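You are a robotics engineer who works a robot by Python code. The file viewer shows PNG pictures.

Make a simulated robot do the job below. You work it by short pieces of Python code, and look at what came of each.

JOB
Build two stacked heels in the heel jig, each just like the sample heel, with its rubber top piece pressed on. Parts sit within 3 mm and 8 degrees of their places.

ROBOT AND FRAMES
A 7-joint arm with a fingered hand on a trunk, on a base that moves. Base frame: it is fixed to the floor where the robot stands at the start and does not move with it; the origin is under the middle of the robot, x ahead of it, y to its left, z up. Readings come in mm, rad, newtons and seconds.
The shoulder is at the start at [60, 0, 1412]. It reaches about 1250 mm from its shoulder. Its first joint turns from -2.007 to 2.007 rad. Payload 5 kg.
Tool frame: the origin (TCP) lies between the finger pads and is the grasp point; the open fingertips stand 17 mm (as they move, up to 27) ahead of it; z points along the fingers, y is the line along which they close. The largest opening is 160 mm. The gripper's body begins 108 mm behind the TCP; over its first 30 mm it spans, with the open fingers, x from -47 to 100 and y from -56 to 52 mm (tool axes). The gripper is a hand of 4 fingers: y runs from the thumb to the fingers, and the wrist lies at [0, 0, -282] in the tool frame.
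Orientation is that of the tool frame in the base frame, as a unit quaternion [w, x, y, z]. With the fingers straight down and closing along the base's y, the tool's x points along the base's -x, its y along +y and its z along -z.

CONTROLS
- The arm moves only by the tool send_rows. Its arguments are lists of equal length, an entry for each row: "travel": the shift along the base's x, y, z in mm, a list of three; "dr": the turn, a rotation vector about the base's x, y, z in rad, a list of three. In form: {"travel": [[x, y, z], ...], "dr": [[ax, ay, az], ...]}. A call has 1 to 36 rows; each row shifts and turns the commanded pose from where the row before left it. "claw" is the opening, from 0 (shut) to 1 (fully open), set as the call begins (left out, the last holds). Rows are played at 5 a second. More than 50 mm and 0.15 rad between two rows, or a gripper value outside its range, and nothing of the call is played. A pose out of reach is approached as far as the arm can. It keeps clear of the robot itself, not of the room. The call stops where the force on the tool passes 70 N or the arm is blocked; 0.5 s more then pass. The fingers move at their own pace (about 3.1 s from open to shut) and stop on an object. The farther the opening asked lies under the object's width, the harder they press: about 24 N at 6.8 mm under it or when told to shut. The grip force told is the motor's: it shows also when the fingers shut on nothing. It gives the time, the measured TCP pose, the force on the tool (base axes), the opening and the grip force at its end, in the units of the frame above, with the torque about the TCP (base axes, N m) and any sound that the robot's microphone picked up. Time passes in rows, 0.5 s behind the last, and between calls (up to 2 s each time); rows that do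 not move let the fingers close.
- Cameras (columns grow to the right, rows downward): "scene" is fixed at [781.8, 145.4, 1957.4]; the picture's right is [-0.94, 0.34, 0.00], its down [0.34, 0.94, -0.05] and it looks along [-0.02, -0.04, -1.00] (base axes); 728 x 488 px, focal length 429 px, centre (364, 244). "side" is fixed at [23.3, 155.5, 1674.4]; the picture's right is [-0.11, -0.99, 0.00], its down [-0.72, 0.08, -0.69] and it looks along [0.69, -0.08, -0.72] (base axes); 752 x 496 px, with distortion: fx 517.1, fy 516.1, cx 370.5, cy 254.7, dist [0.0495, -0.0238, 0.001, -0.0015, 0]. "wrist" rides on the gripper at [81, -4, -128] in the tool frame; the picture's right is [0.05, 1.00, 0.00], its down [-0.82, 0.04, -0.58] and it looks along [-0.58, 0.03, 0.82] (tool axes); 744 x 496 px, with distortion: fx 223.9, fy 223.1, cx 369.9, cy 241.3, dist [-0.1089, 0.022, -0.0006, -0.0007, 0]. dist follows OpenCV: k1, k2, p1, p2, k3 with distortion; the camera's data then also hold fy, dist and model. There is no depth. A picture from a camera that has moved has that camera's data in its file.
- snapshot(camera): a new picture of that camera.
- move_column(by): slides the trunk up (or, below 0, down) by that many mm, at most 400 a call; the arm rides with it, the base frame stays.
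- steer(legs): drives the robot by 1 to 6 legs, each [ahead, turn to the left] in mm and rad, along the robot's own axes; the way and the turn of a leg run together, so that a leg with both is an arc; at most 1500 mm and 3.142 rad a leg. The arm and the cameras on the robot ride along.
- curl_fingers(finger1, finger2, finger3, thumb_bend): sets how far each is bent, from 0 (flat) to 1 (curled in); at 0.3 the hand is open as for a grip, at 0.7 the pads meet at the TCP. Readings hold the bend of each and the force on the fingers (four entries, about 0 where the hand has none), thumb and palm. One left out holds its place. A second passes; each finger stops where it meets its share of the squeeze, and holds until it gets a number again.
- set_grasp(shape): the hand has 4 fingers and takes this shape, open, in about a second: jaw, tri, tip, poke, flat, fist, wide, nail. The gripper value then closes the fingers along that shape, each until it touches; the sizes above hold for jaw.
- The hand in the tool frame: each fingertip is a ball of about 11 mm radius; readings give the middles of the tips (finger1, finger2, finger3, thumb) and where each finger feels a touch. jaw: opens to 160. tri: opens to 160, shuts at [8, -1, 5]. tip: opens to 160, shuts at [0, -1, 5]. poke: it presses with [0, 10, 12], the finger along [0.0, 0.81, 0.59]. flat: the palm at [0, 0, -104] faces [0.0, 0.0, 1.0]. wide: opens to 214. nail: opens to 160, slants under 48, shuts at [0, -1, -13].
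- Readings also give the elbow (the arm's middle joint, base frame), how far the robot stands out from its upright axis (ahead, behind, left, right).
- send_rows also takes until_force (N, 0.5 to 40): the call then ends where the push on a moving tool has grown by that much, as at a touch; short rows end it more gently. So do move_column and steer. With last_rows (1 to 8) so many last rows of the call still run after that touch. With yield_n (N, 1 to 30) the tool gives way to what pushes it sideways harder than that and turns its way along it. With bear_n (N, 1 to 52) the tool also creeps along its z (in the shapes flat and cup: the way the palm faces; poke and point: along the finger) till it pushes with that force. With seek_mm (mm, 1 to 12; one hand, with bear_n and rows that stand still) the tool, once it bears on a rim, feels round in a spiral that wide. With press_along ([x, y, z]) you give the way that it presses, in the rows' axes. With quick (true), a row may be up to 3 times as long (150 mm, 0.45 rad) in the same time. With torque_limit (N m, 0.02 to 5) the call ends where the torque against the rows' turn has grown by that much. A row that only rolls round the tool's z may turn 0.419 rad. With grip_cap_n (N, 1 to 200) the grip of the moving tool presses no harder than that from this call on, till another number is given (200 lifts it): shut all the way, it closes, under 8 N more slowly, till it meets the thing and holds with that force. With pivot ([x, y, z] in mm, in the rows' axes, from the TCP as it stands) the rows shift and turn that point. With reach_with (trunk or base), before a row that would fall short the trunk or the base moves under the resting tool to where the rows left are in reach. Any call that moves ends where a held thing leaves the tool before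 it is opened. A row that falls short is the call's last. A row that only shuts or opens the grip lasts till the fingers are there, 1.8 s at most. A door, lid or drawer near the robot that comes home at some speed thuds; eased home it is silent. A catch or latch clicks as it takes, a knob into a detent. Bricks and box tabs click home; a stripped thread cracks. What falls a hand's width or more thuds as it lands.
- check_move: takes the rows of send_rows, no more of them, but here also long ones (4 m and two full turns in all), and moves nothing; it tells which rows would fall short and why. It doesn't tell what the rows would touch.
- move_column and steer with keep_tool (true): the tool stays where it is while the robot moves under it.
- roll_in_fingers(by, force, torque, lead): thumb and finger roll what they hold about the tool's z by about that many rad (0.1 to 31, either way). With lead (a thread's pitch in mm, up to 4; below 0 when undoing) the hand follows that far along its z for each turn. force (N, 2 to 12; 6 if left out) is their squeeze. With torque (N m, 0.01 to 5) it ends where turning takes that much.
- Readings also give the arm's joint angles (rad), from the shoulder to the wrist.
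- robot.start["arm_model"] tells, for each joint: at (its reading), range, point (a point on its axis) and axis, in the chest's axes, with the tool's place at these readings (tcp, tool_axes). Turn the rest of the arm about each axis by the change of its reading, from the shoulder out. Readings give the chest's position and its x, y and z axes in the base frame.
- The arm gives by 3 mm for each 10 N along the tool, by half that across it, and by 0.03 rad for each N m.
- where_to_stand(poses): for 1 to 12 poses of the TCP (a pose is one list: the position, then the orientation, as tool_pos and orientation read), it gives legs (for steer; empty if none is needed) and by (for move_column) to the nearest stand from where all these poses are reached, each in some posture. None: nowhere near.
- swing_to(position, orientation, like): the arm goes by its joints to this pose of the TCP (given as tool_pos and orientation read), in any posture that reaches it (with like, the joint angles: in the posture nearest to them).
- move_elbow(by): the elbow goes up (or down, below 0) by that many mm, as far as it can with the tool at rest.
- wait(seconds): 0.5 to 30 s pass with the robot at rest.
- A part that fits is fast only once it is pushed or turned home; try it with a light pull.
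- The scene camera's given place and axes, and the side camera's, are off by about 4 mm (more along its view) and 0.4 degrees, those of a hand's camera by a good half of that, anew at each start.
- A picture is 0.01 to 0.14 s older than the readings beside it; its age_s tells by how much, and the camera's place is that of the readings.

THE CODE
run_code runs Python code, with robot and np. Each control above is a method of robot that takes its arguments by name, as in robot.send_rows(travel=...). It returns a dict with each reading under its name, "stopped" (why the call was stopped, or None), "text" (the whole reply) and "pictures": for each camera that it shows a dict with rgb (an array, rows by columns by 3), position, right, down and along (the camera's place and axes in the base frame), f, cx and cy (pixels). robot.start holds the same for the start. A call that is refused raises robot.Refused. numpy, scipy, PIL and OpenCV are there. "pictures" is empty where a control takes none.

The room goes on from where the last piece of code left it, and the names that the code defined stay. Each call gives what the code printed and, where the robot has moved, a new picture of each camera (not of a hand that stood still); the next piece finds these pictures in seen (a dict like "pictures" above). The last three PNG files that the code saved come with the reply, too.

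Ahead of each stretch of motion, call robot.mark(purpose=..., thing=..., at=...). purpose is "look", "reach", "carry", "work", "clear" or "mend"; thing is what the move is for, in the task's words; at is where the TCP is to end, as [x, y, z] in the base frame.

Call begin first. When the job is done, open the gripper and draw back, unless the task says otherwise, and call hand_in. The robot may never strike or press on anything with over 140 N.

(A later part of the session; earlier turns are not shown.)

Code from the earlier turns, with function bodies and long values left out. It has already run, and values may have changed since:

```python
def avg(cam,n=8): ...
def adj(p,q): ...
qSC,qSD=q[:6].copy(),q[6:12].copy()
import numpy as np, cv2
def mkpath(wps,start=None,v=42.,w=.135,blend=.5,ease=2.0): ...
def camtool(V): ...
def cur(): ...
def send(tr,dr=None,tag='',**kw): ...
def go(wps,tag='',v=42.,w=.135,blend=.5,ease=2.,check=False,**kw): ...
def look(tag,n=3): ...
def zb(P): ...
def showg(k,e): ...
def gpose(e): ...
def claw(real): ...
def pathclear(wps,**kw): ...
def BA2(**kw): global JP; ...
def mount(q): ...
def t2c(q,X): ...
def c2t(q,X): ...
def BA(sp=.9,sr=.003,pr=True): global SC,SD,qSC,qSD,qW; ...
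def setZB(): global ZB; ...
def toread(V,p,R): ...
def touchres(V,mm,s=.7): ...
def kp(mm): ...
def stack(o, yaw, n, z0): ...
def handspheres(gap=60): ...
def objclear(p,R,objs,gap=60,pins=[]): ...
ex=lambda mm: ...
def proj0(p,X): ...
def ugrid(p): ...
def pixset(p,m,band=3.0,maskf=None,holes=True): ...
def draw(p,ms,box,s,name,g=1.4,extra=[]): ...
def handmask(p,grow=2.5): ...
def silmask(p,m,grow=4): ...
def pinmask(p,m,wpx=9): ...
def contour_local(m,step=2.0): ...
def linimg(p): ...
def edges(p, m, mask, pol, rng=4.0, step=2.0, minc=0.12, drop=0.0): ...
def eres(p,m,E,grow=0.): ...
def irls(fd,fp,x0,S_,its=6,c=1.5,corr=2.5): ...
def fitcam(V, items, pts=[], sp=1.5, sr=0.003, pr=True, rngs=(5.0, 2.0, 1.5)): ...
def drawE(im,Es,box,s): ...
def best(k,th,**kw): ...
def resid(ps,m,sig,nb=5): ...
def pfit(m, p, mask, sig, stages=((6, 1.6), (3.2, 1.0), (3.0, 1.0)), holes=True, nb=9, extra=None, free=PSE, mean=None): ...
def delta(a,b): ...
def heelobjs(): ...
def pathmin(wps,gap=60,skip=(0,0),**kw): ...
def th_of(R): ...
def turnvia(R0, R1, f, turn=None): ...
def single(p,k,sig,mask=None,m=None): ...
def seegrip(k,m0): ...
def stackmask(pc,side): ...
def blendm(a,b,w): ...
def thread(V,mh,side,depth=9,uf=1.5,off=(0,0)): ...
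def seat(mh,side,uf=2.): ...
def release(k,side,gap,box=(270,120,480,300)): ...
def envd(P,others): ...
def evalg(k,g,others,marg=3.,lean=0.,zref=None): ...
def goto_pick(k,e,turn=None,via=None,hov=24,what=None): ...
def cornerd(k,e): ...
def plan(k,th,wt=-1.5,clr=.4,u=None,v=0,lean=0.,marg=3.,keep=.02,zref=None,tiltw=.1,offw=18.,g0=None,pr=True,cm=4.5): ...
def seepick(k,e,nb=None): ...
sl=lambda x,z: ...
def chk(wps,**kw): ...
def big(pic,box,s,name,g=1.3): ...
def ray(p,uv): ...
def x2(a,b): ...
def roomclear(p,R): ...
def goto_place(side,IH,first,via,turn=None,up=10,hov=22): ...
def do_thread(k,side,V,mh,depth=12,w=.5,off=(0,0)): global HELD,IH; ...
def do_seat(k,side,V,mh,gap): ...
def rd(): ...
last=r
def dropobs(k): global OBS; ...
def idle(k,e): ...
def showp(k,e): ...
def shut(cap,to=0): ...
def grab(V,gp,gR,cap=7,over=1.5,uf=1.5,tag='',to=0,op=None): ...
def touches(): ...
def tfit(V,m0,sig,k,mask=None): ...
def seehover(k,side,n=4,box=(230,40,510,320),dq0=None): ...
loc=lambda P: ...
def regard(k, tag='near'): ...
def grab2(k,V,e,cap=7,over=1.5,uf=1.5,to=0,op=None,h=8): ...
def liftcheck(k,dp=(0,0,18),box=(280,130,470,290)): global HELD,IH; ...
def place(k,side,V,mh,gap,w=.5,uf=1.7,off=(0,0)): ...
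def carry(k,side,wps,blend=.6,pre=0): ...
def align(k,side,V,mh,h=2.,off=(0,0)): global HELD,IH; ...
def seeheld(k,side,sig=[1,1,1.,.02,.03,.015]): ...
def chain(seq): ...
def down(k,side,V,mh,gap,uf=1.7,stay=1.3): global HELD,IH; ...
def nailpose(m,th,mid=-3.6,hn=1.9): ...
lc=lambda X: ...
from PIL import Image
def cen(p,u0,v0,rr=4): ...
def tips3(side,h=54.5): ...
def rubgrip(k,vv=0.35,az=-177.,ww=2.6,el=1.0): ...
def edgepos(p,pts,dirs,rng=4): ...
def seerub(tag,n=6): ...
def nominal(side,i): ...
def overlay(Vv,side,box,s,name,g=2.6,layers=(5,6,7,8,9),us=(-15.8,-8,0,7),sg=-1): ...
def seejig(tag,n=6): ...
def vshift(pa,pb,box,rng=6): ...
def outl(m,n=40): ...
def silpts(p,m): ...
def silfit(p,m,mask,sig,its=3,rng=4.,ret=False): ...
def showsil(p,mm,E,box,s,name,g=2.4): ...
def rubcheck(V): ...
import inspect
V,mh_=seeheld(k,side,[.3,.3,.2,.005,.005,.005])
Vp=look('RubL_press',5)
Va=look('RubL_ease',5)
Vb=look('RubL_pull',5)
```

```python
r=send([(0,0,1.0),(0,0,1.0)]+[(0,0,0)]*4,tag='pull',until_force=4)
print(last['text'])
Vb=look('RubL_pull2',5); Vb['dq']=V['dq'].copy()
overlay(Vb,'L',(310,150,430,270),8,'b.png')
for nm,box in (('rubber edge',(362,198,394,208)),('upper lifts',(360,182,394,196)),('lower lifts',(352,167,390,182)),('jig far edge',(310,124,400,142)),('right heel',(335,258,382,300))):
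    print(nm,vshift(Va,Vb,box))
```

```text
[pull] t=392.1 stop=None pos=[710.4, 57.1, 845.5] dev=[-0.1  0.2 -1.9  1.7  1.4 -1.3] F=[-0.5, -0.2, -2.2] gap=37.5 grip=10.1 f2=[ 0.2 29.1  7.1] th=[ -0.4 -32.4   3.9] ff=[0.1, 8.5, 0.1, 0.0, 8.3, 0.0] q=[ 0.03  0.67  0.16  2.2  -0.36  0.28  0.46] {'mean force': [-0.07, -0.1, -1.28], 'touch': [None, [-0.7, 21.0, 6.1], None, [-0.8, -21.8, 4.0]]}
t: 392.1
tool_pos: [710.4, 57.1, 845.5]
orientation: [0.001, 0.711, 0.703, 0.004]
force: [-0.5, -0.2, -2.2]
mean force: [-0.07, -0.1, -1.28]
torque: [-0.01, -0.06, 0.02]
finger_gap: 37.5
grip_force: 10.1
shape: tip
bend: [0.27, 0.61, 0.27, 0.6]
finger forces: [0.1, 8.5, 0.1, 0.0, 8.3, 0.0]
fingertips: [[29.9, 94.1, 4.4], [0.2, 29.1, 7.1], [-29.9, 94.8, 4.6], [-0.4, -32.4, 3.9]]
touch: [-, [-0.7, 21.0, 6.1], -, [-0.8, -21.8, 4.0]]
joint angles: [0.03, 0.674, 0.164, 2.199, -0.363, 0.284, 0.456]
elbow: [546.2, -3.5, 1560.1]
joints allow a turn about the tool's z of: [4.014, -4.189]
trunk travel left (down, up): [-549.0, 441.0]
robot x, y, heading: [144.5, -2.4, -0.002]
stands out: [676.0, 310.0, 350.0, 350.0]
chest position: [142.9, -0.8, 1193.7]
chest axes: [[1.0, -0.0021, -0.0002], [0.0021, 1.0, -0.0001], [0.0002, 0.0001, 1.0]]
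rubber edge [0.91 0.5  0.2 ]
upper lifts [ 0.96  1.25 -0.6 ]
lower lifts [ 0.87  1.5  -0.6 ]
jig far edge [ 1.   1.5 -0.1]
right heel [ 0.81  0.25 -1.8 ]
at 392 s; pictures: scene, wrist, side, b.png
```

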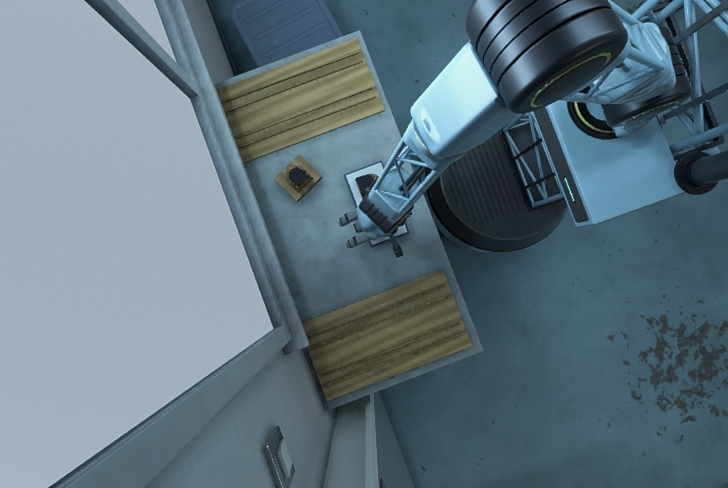

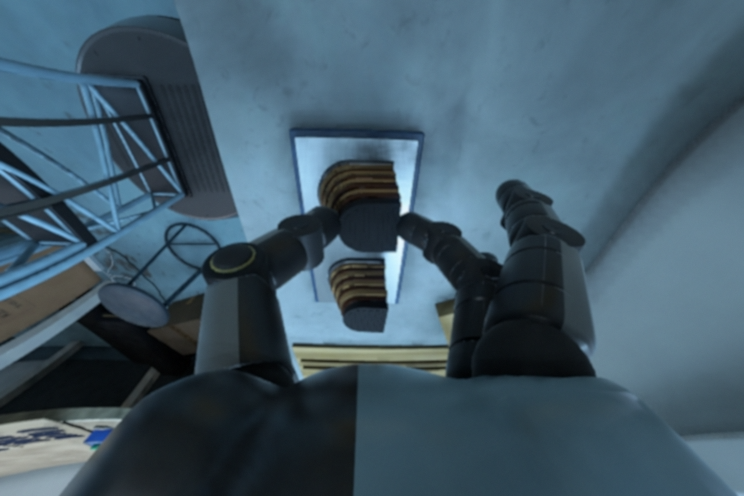

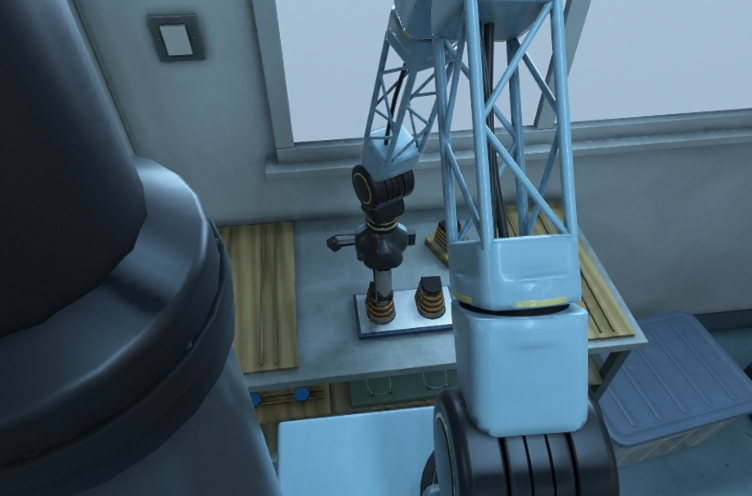

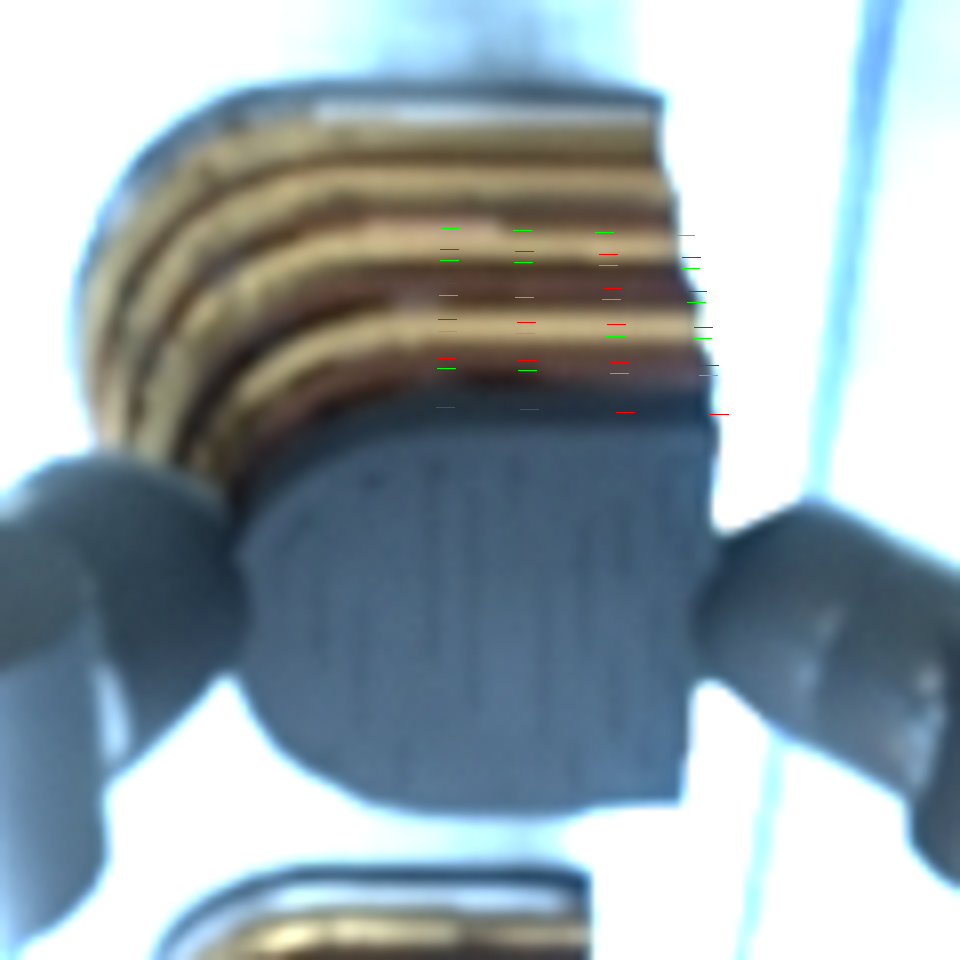

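```python
robot.mark(purpose='carry',thing='left heel back down in the jig pocket',at=[710.5,57.2,843.3])
r=send([(0,0,-1.2),(0,0,-1.2),(0,0,-1.0),(0,0,-.8),(0,0,0),(0,0,0)],tag='setdown',until_force=4)
print(last['text'])
```

```text
[setdown] t=393.6 stop=stopped in row 5: the force on the tool changed by as much a pos=[711.6, 57.9, 845.8] dev=[ 1.   0.8 -0.   1.5  0.8 -0.8] F=[-0.2, 0.3, 1.7] gap=37.4 grip=9.7 f2=[ 0.2 29.1  7.1] th=[ -0.4 -32.4   3.9] ff=[0.0, 8.8, 0.0, 0.0, 9.6, 0.0] q=[ 0.03  0.68  0.16  2.2  -0.36  0.28  0.46] {'touch': [None, [0.1, 20.5, 6.0], None, [-0.8, -22.5, 4.6]]}
t: 393.6
tool_pos: [711.6, 57.9, 845.8]
orientation: [0.001, 0.711, 0.703, 0.004]
force: [-0.2, 0.3, 1.7]
torque: [0.02, -0.03, 0.0]
finger_gap: 37.4
grip_force: 9.7
shape: tip
bend: [0.27, 0.61, 0.27, 0.6]
finger forces: [0.0, 8.8, 0.0, 0.0, 9.6, 0.0]
fingertips: [[29.9, 94.1, 4.4], [0.2, 29.1, 7.1], [-29.9, 94.8, 4.6], [-0.4, -32.4, 3.9]]
touch: [-, [0.1, 20.5, 6.0], -, [-0.8, -22.5, 4.6]]
joint angles: [0.028, 0.677, 0.162, 2.197, -0.363, 0.283, 0.456]
elbow: [549.1, -2.0, 1556.5]
joints allow a turn about the tool's z of: [4.014, -4.189]
trunk travel left (down, up): [-549.0, 441.0]
robot x, y, heading: [144.5, -2.4, -0.002]
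stands out: [677.0, 310.0, 350.0, 350.0]
chest position: [142.7, -0.8, 1193.7]
chest axes: [[1.0, -0.0021, 0.0], [0.0021, 1.0, -0.0001], [0.0, 0.0001, 1.0]]
stopped in row 5: the force on the tool changed by as much as was asked; the commanded pose now lies on the row's line, as far along as the tool got
at 394 s; pictures: scene, wrist, side
```

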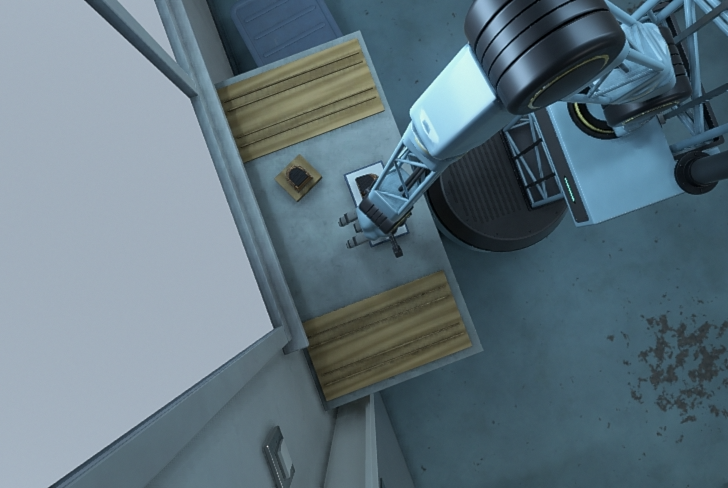

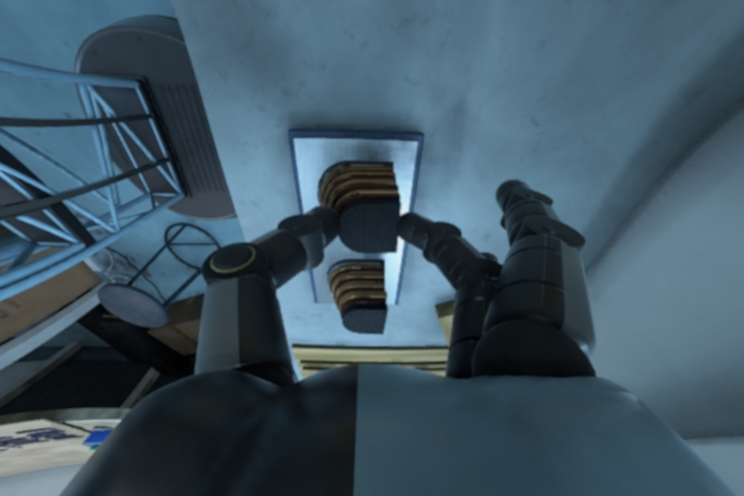

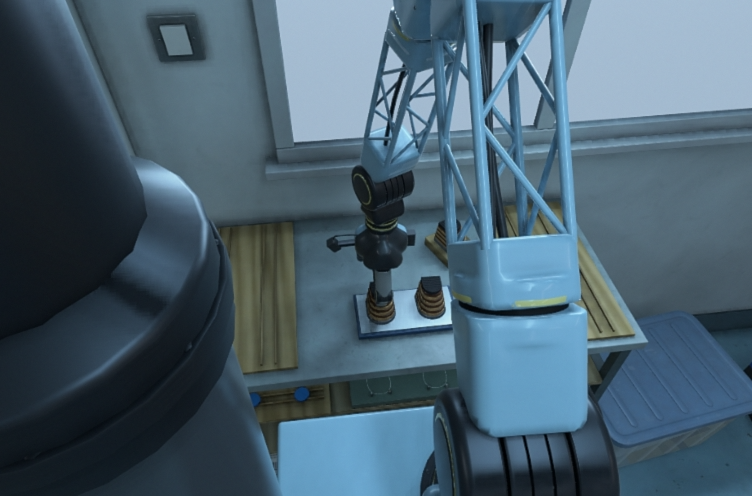

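```python
p,R=cur()
Pend=np.array([655.,175.,965.])
robot.mark(purpose='clear',thing='left heel',at=Pend.tolist())
send([(0,0,0)]*3,tag='open',claw=claw(58))
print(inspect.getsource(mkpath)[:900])
Vo=look('RubL_open',5); Vo['dq']=V['dq'].copy()
overlay(Vo,'L',(310,150,430,270),8,'b.png')
```

```text
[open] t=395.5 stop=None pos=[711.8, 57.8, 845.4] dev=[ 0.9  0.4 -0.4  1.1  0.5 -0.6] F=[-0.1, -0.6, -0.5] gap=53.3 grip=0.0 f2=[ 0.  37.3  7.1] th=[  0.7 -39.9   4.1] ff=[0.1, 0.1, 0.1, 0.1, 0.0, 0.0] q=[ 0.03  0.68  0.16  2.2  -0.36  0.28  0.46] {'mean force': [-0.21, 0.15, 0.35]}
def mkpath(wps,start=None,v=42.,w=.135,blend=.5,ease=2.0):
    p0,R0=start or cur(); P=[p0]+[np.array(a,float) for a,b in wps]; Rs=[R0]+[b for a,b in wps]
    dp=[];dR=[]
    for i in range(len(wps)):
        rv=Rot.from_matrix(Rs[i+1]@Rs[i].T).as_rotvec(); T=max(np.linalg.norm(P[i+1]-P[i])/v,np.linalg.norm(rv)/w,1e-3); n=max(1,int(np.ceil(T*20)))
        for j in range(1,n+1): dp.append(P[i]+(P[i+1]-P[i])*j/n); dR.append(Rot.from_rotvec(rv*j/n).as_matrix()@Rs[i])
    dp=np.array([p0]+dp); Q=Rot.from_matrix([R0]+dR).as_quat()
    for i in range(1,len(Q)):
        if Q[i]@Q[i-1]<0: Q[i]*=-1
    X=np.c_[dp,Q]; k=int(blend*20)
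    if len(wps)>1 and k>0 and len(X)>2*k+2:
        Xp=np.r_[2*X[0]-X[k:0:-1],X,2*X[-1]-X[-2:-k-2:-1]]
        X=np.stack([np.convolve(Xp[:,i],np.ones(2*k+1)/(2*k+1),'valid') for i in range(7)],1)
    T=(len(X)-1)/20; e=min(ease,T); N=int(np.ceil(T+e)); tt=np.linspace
at 396 s; pictures: scene, wrist, side, b.png
```

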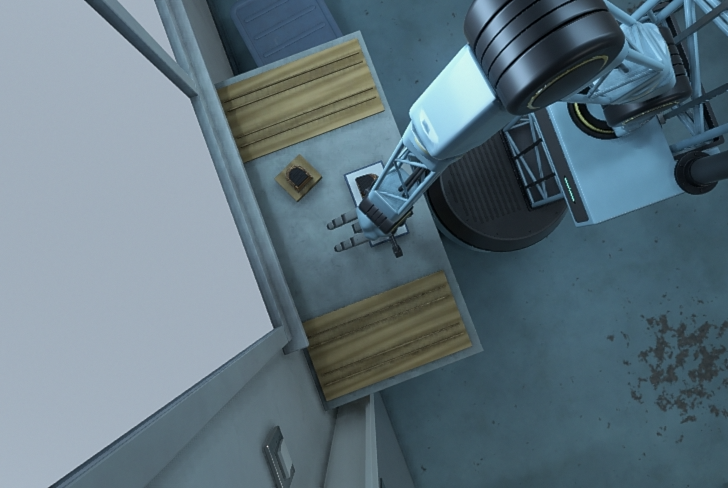

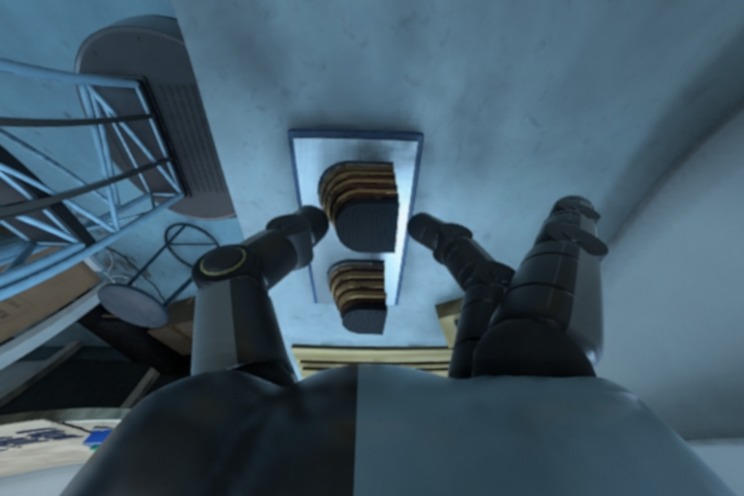

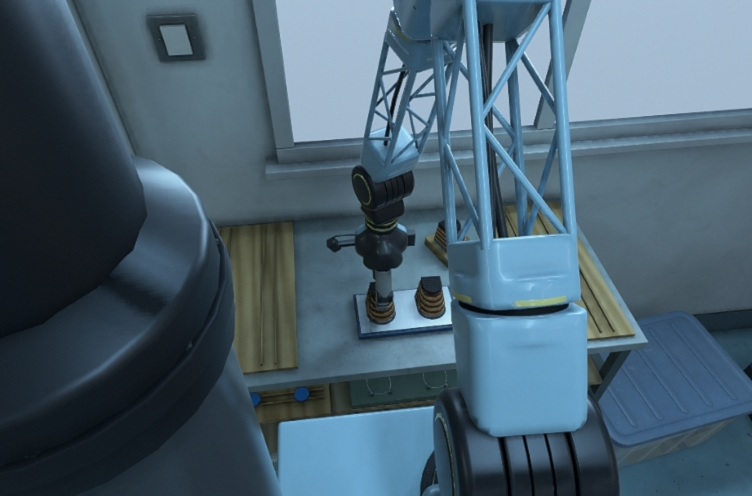

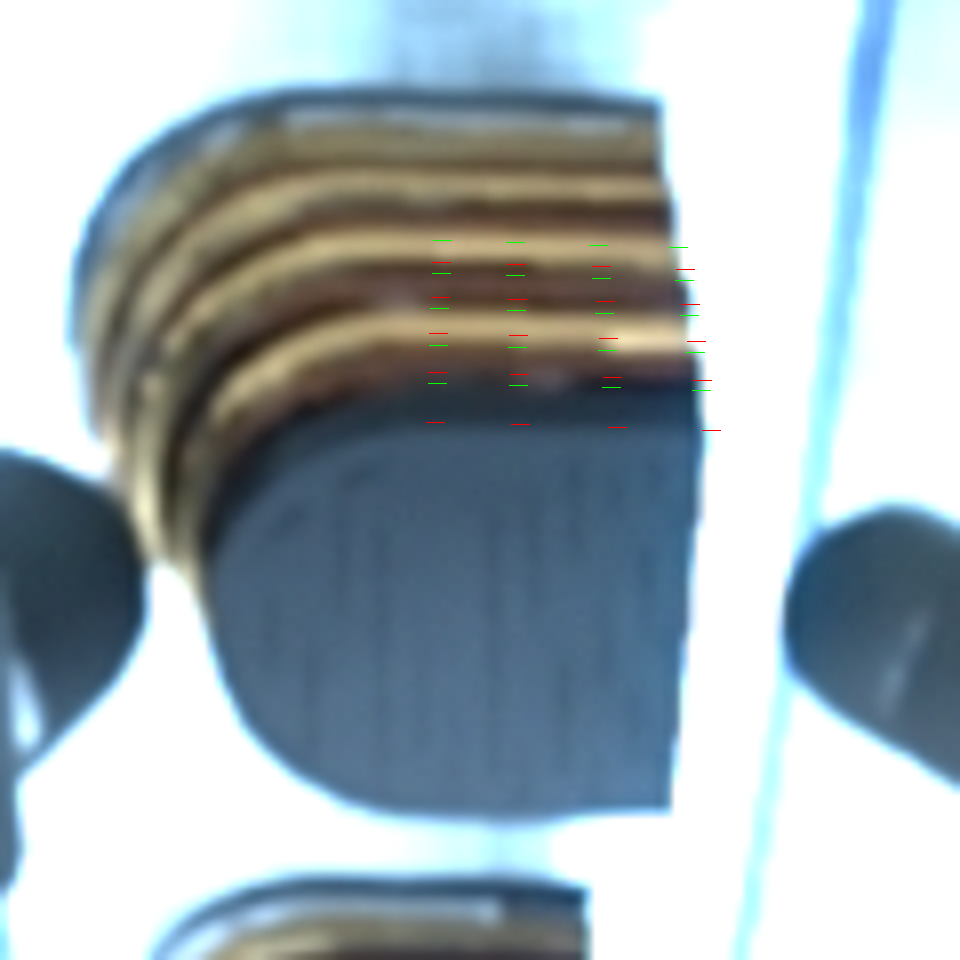

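```python
p,R=cur()
wps=[(p+np.array([0,0,55.]),R),(Pend,R)]
print(chk(wps))
r=go(wps,'retreat',v=32.,claw=1.0,grip_cap_n=200,check=True)
print(last['text'])
```

```text
7 every row is in reach
fingertips at the last pose, as now bent (base frame): [[780.0, 203.0, 979.0], [692.0, 174.0, 957.0], [779.0, 143.0, 980.0], [615.0, 175.0, 960.0]]
None
[retreat] t=397.8 stop=None pos=[655.2, 172.3, 963.0] dev=[ 0.2 -2.7 -2.  -1.9  0.3 -0.4] F=[-0.1, -1.2, -0.1] gap=159.0 grip=0.0 f2=[ 0.4 90.6  5.7] th=[ -0.8 -92.3   4.6] ff=[0.1, 0.0, 0.0, 0.0, 0.0, 0.0] q=[-0.13  0.42  0.27  2.27 -0.24  0.47  0.6 ] {}
t: 397.8
tool_pos: [655.2, 172.3, 963.0]
orientation: [0.002, 0.711, 0.703, 0.003]
force: [-0.1, -1.2, -0.1]
torque: [0.0, -0.01, -0.03]
finger_gap: 159.0
grip_force: 0.0
shape: tip
bend: [0.06, 0.3, 0.02, 0.31]
finger forces: [0.1, 0.0, 0.0, 0.0, 0.0, 0.0]
fingertips: [[29.8, 117.9, -9.4], [0.4, 90.6, 5.7], [-30.1, 124.6, -14.4], [-0.8, -92.3, 4.6]]
joint angles: [-0.131, 0.417, 0.269, 2.269, -0.239, 0.473, 0.599]
elbow: [440.3, 39.4, 1633.9]
joints allow a turn about the tool's z of: [3.665, -4.538]
trunk travel left (down, up): [-549.0, 441.0]
robot x, y, heading: [144.5, -2.4, -0.002]
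stands out: [652.0, 310.0, 350.0, 350.0]
chest position: [142.8, -0.8, 1193.7]
chest axes: [[1.0, -0.0022, -0.0001], [0.0022, 1.0, -0.0001], [0.0001, 0.0001, 1.0]]
at 398 s; pictures: scene, wrist, side
```

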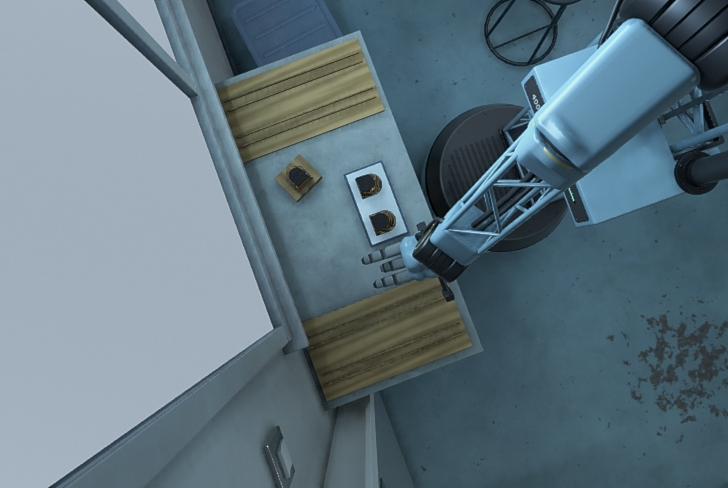

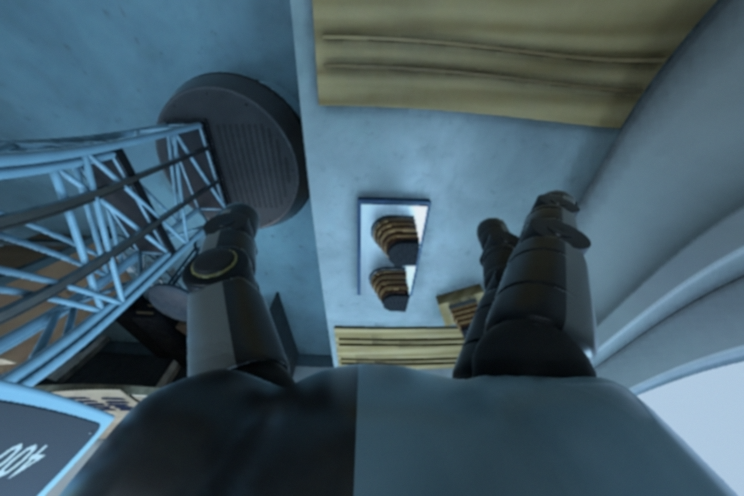

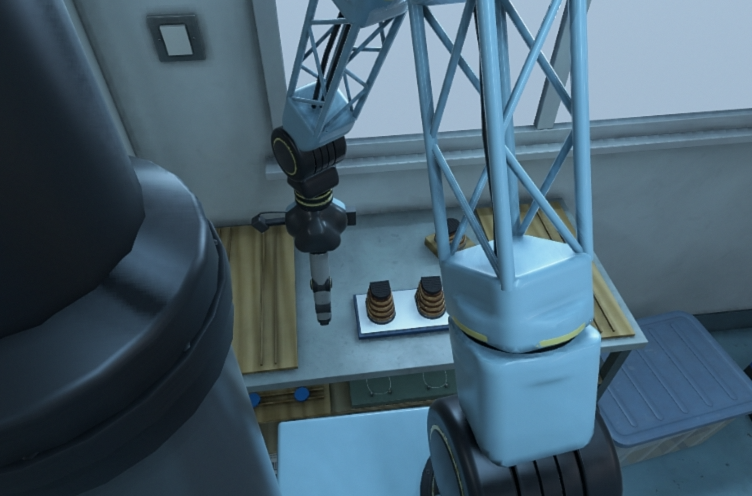

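```python
sd=adj(avg('side',8),qSD); draw(sd,[nominal('L',9),nominal('R',9)],(350,205,480,335),8,'c.png',1.6)
sc=avg('scene',8)
a=np.clip(np.array(sc['flt'] if 'flt' in sc else sc['rgb'],float)[145:255,265:420]*1.7,0,255).astype(np.uint8)
a0=np.clip(np.array(robot.start['pictures']['scene']['rgb'],float)[145:255,265:420]*1.7,0,255).astype(np.uint8)
im=Image.new('RGB',(155*5*2,110*5)); im.paste(Image.fromarray(a0).resize((775,550),Image.BICUBIC),(0,0)); im.paste(Image.fromarray(a).resize((775,550),Image.BICUBIC),(775,0)); im.save('a.png')
w=avg('wrist',6)
a=np.clip(np.array(w['flt'] if 'flt' in w else w['rgb'],float)[190:340,345:495]*2.2,0,255).astype(np.uint8)
Image.fromarray(a).resize((1050,1050),Image.BICUBIC).save('b.png')
print(vshift(robot.start['pictures']['scene'],sc,(275,155,325,203),3))
```

```text
[1. 0. 0.]
at 398 s; pictures: c.png, a.png, b.png
```

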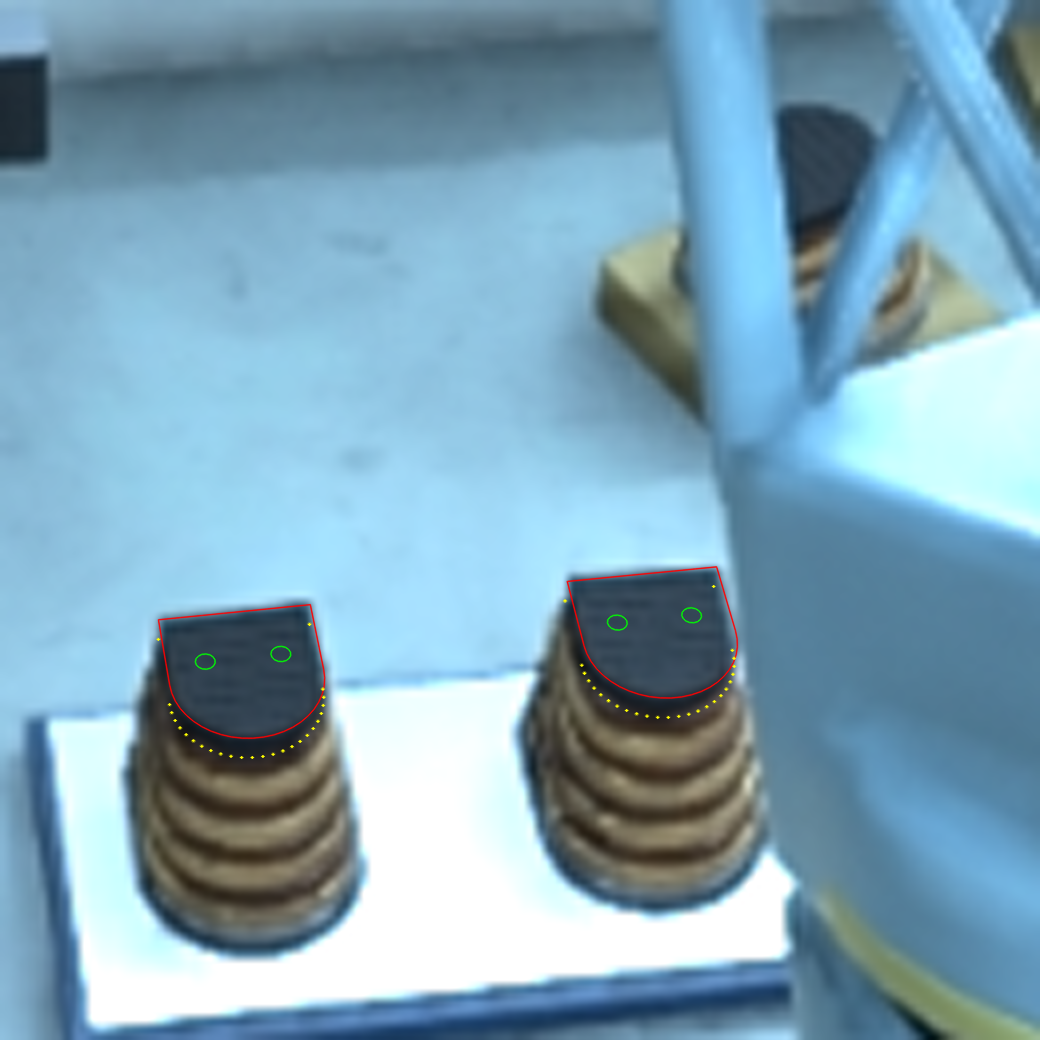

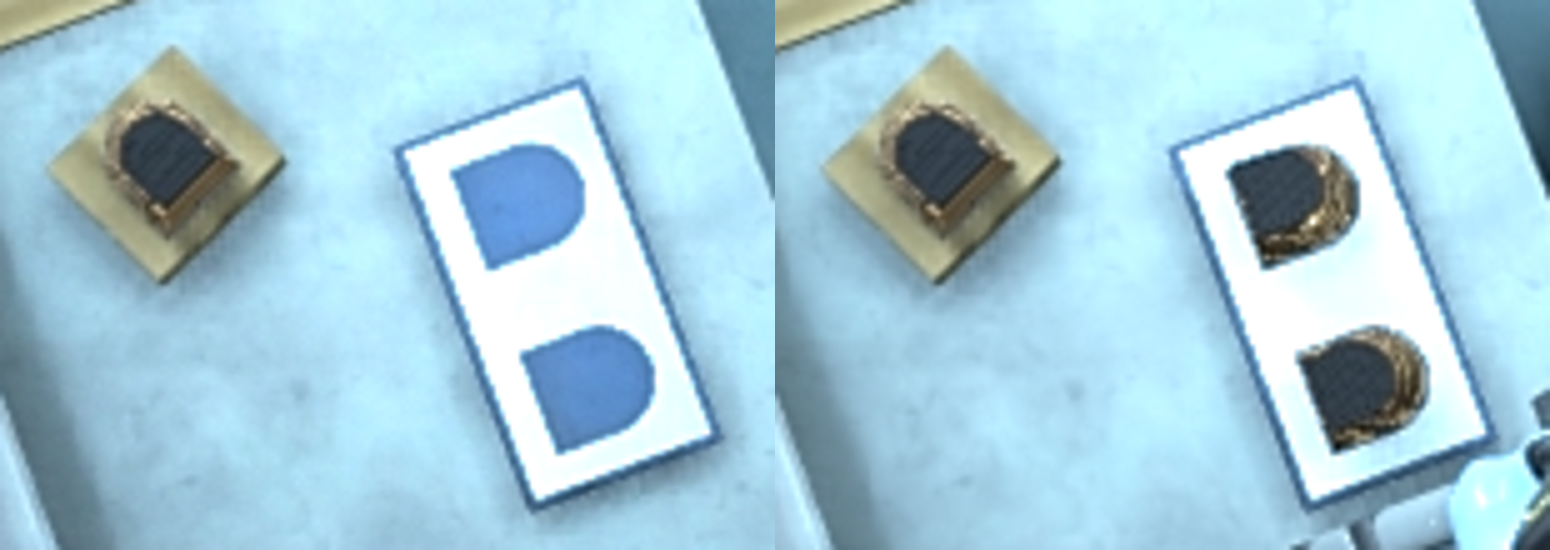

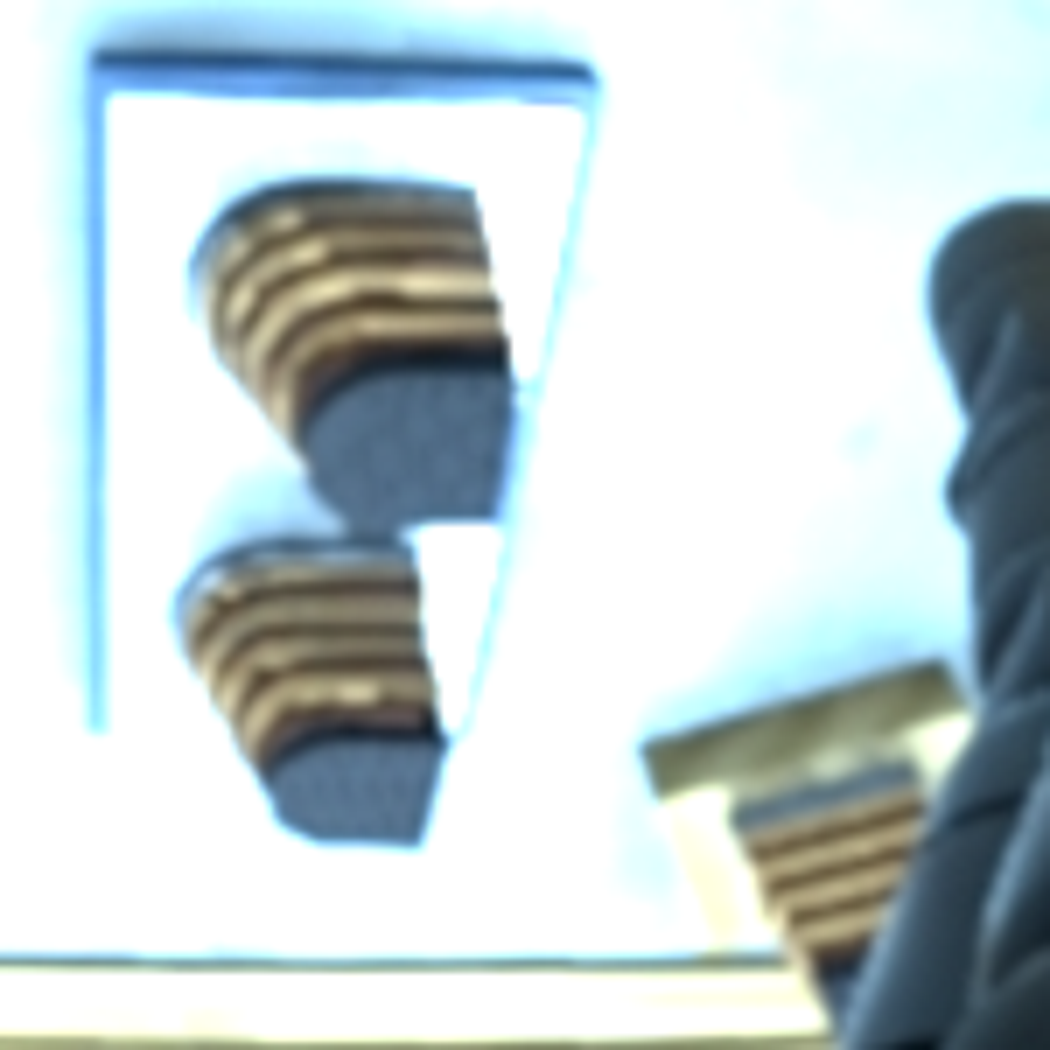

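Request:
hand_in()

```text
Handed in.
```

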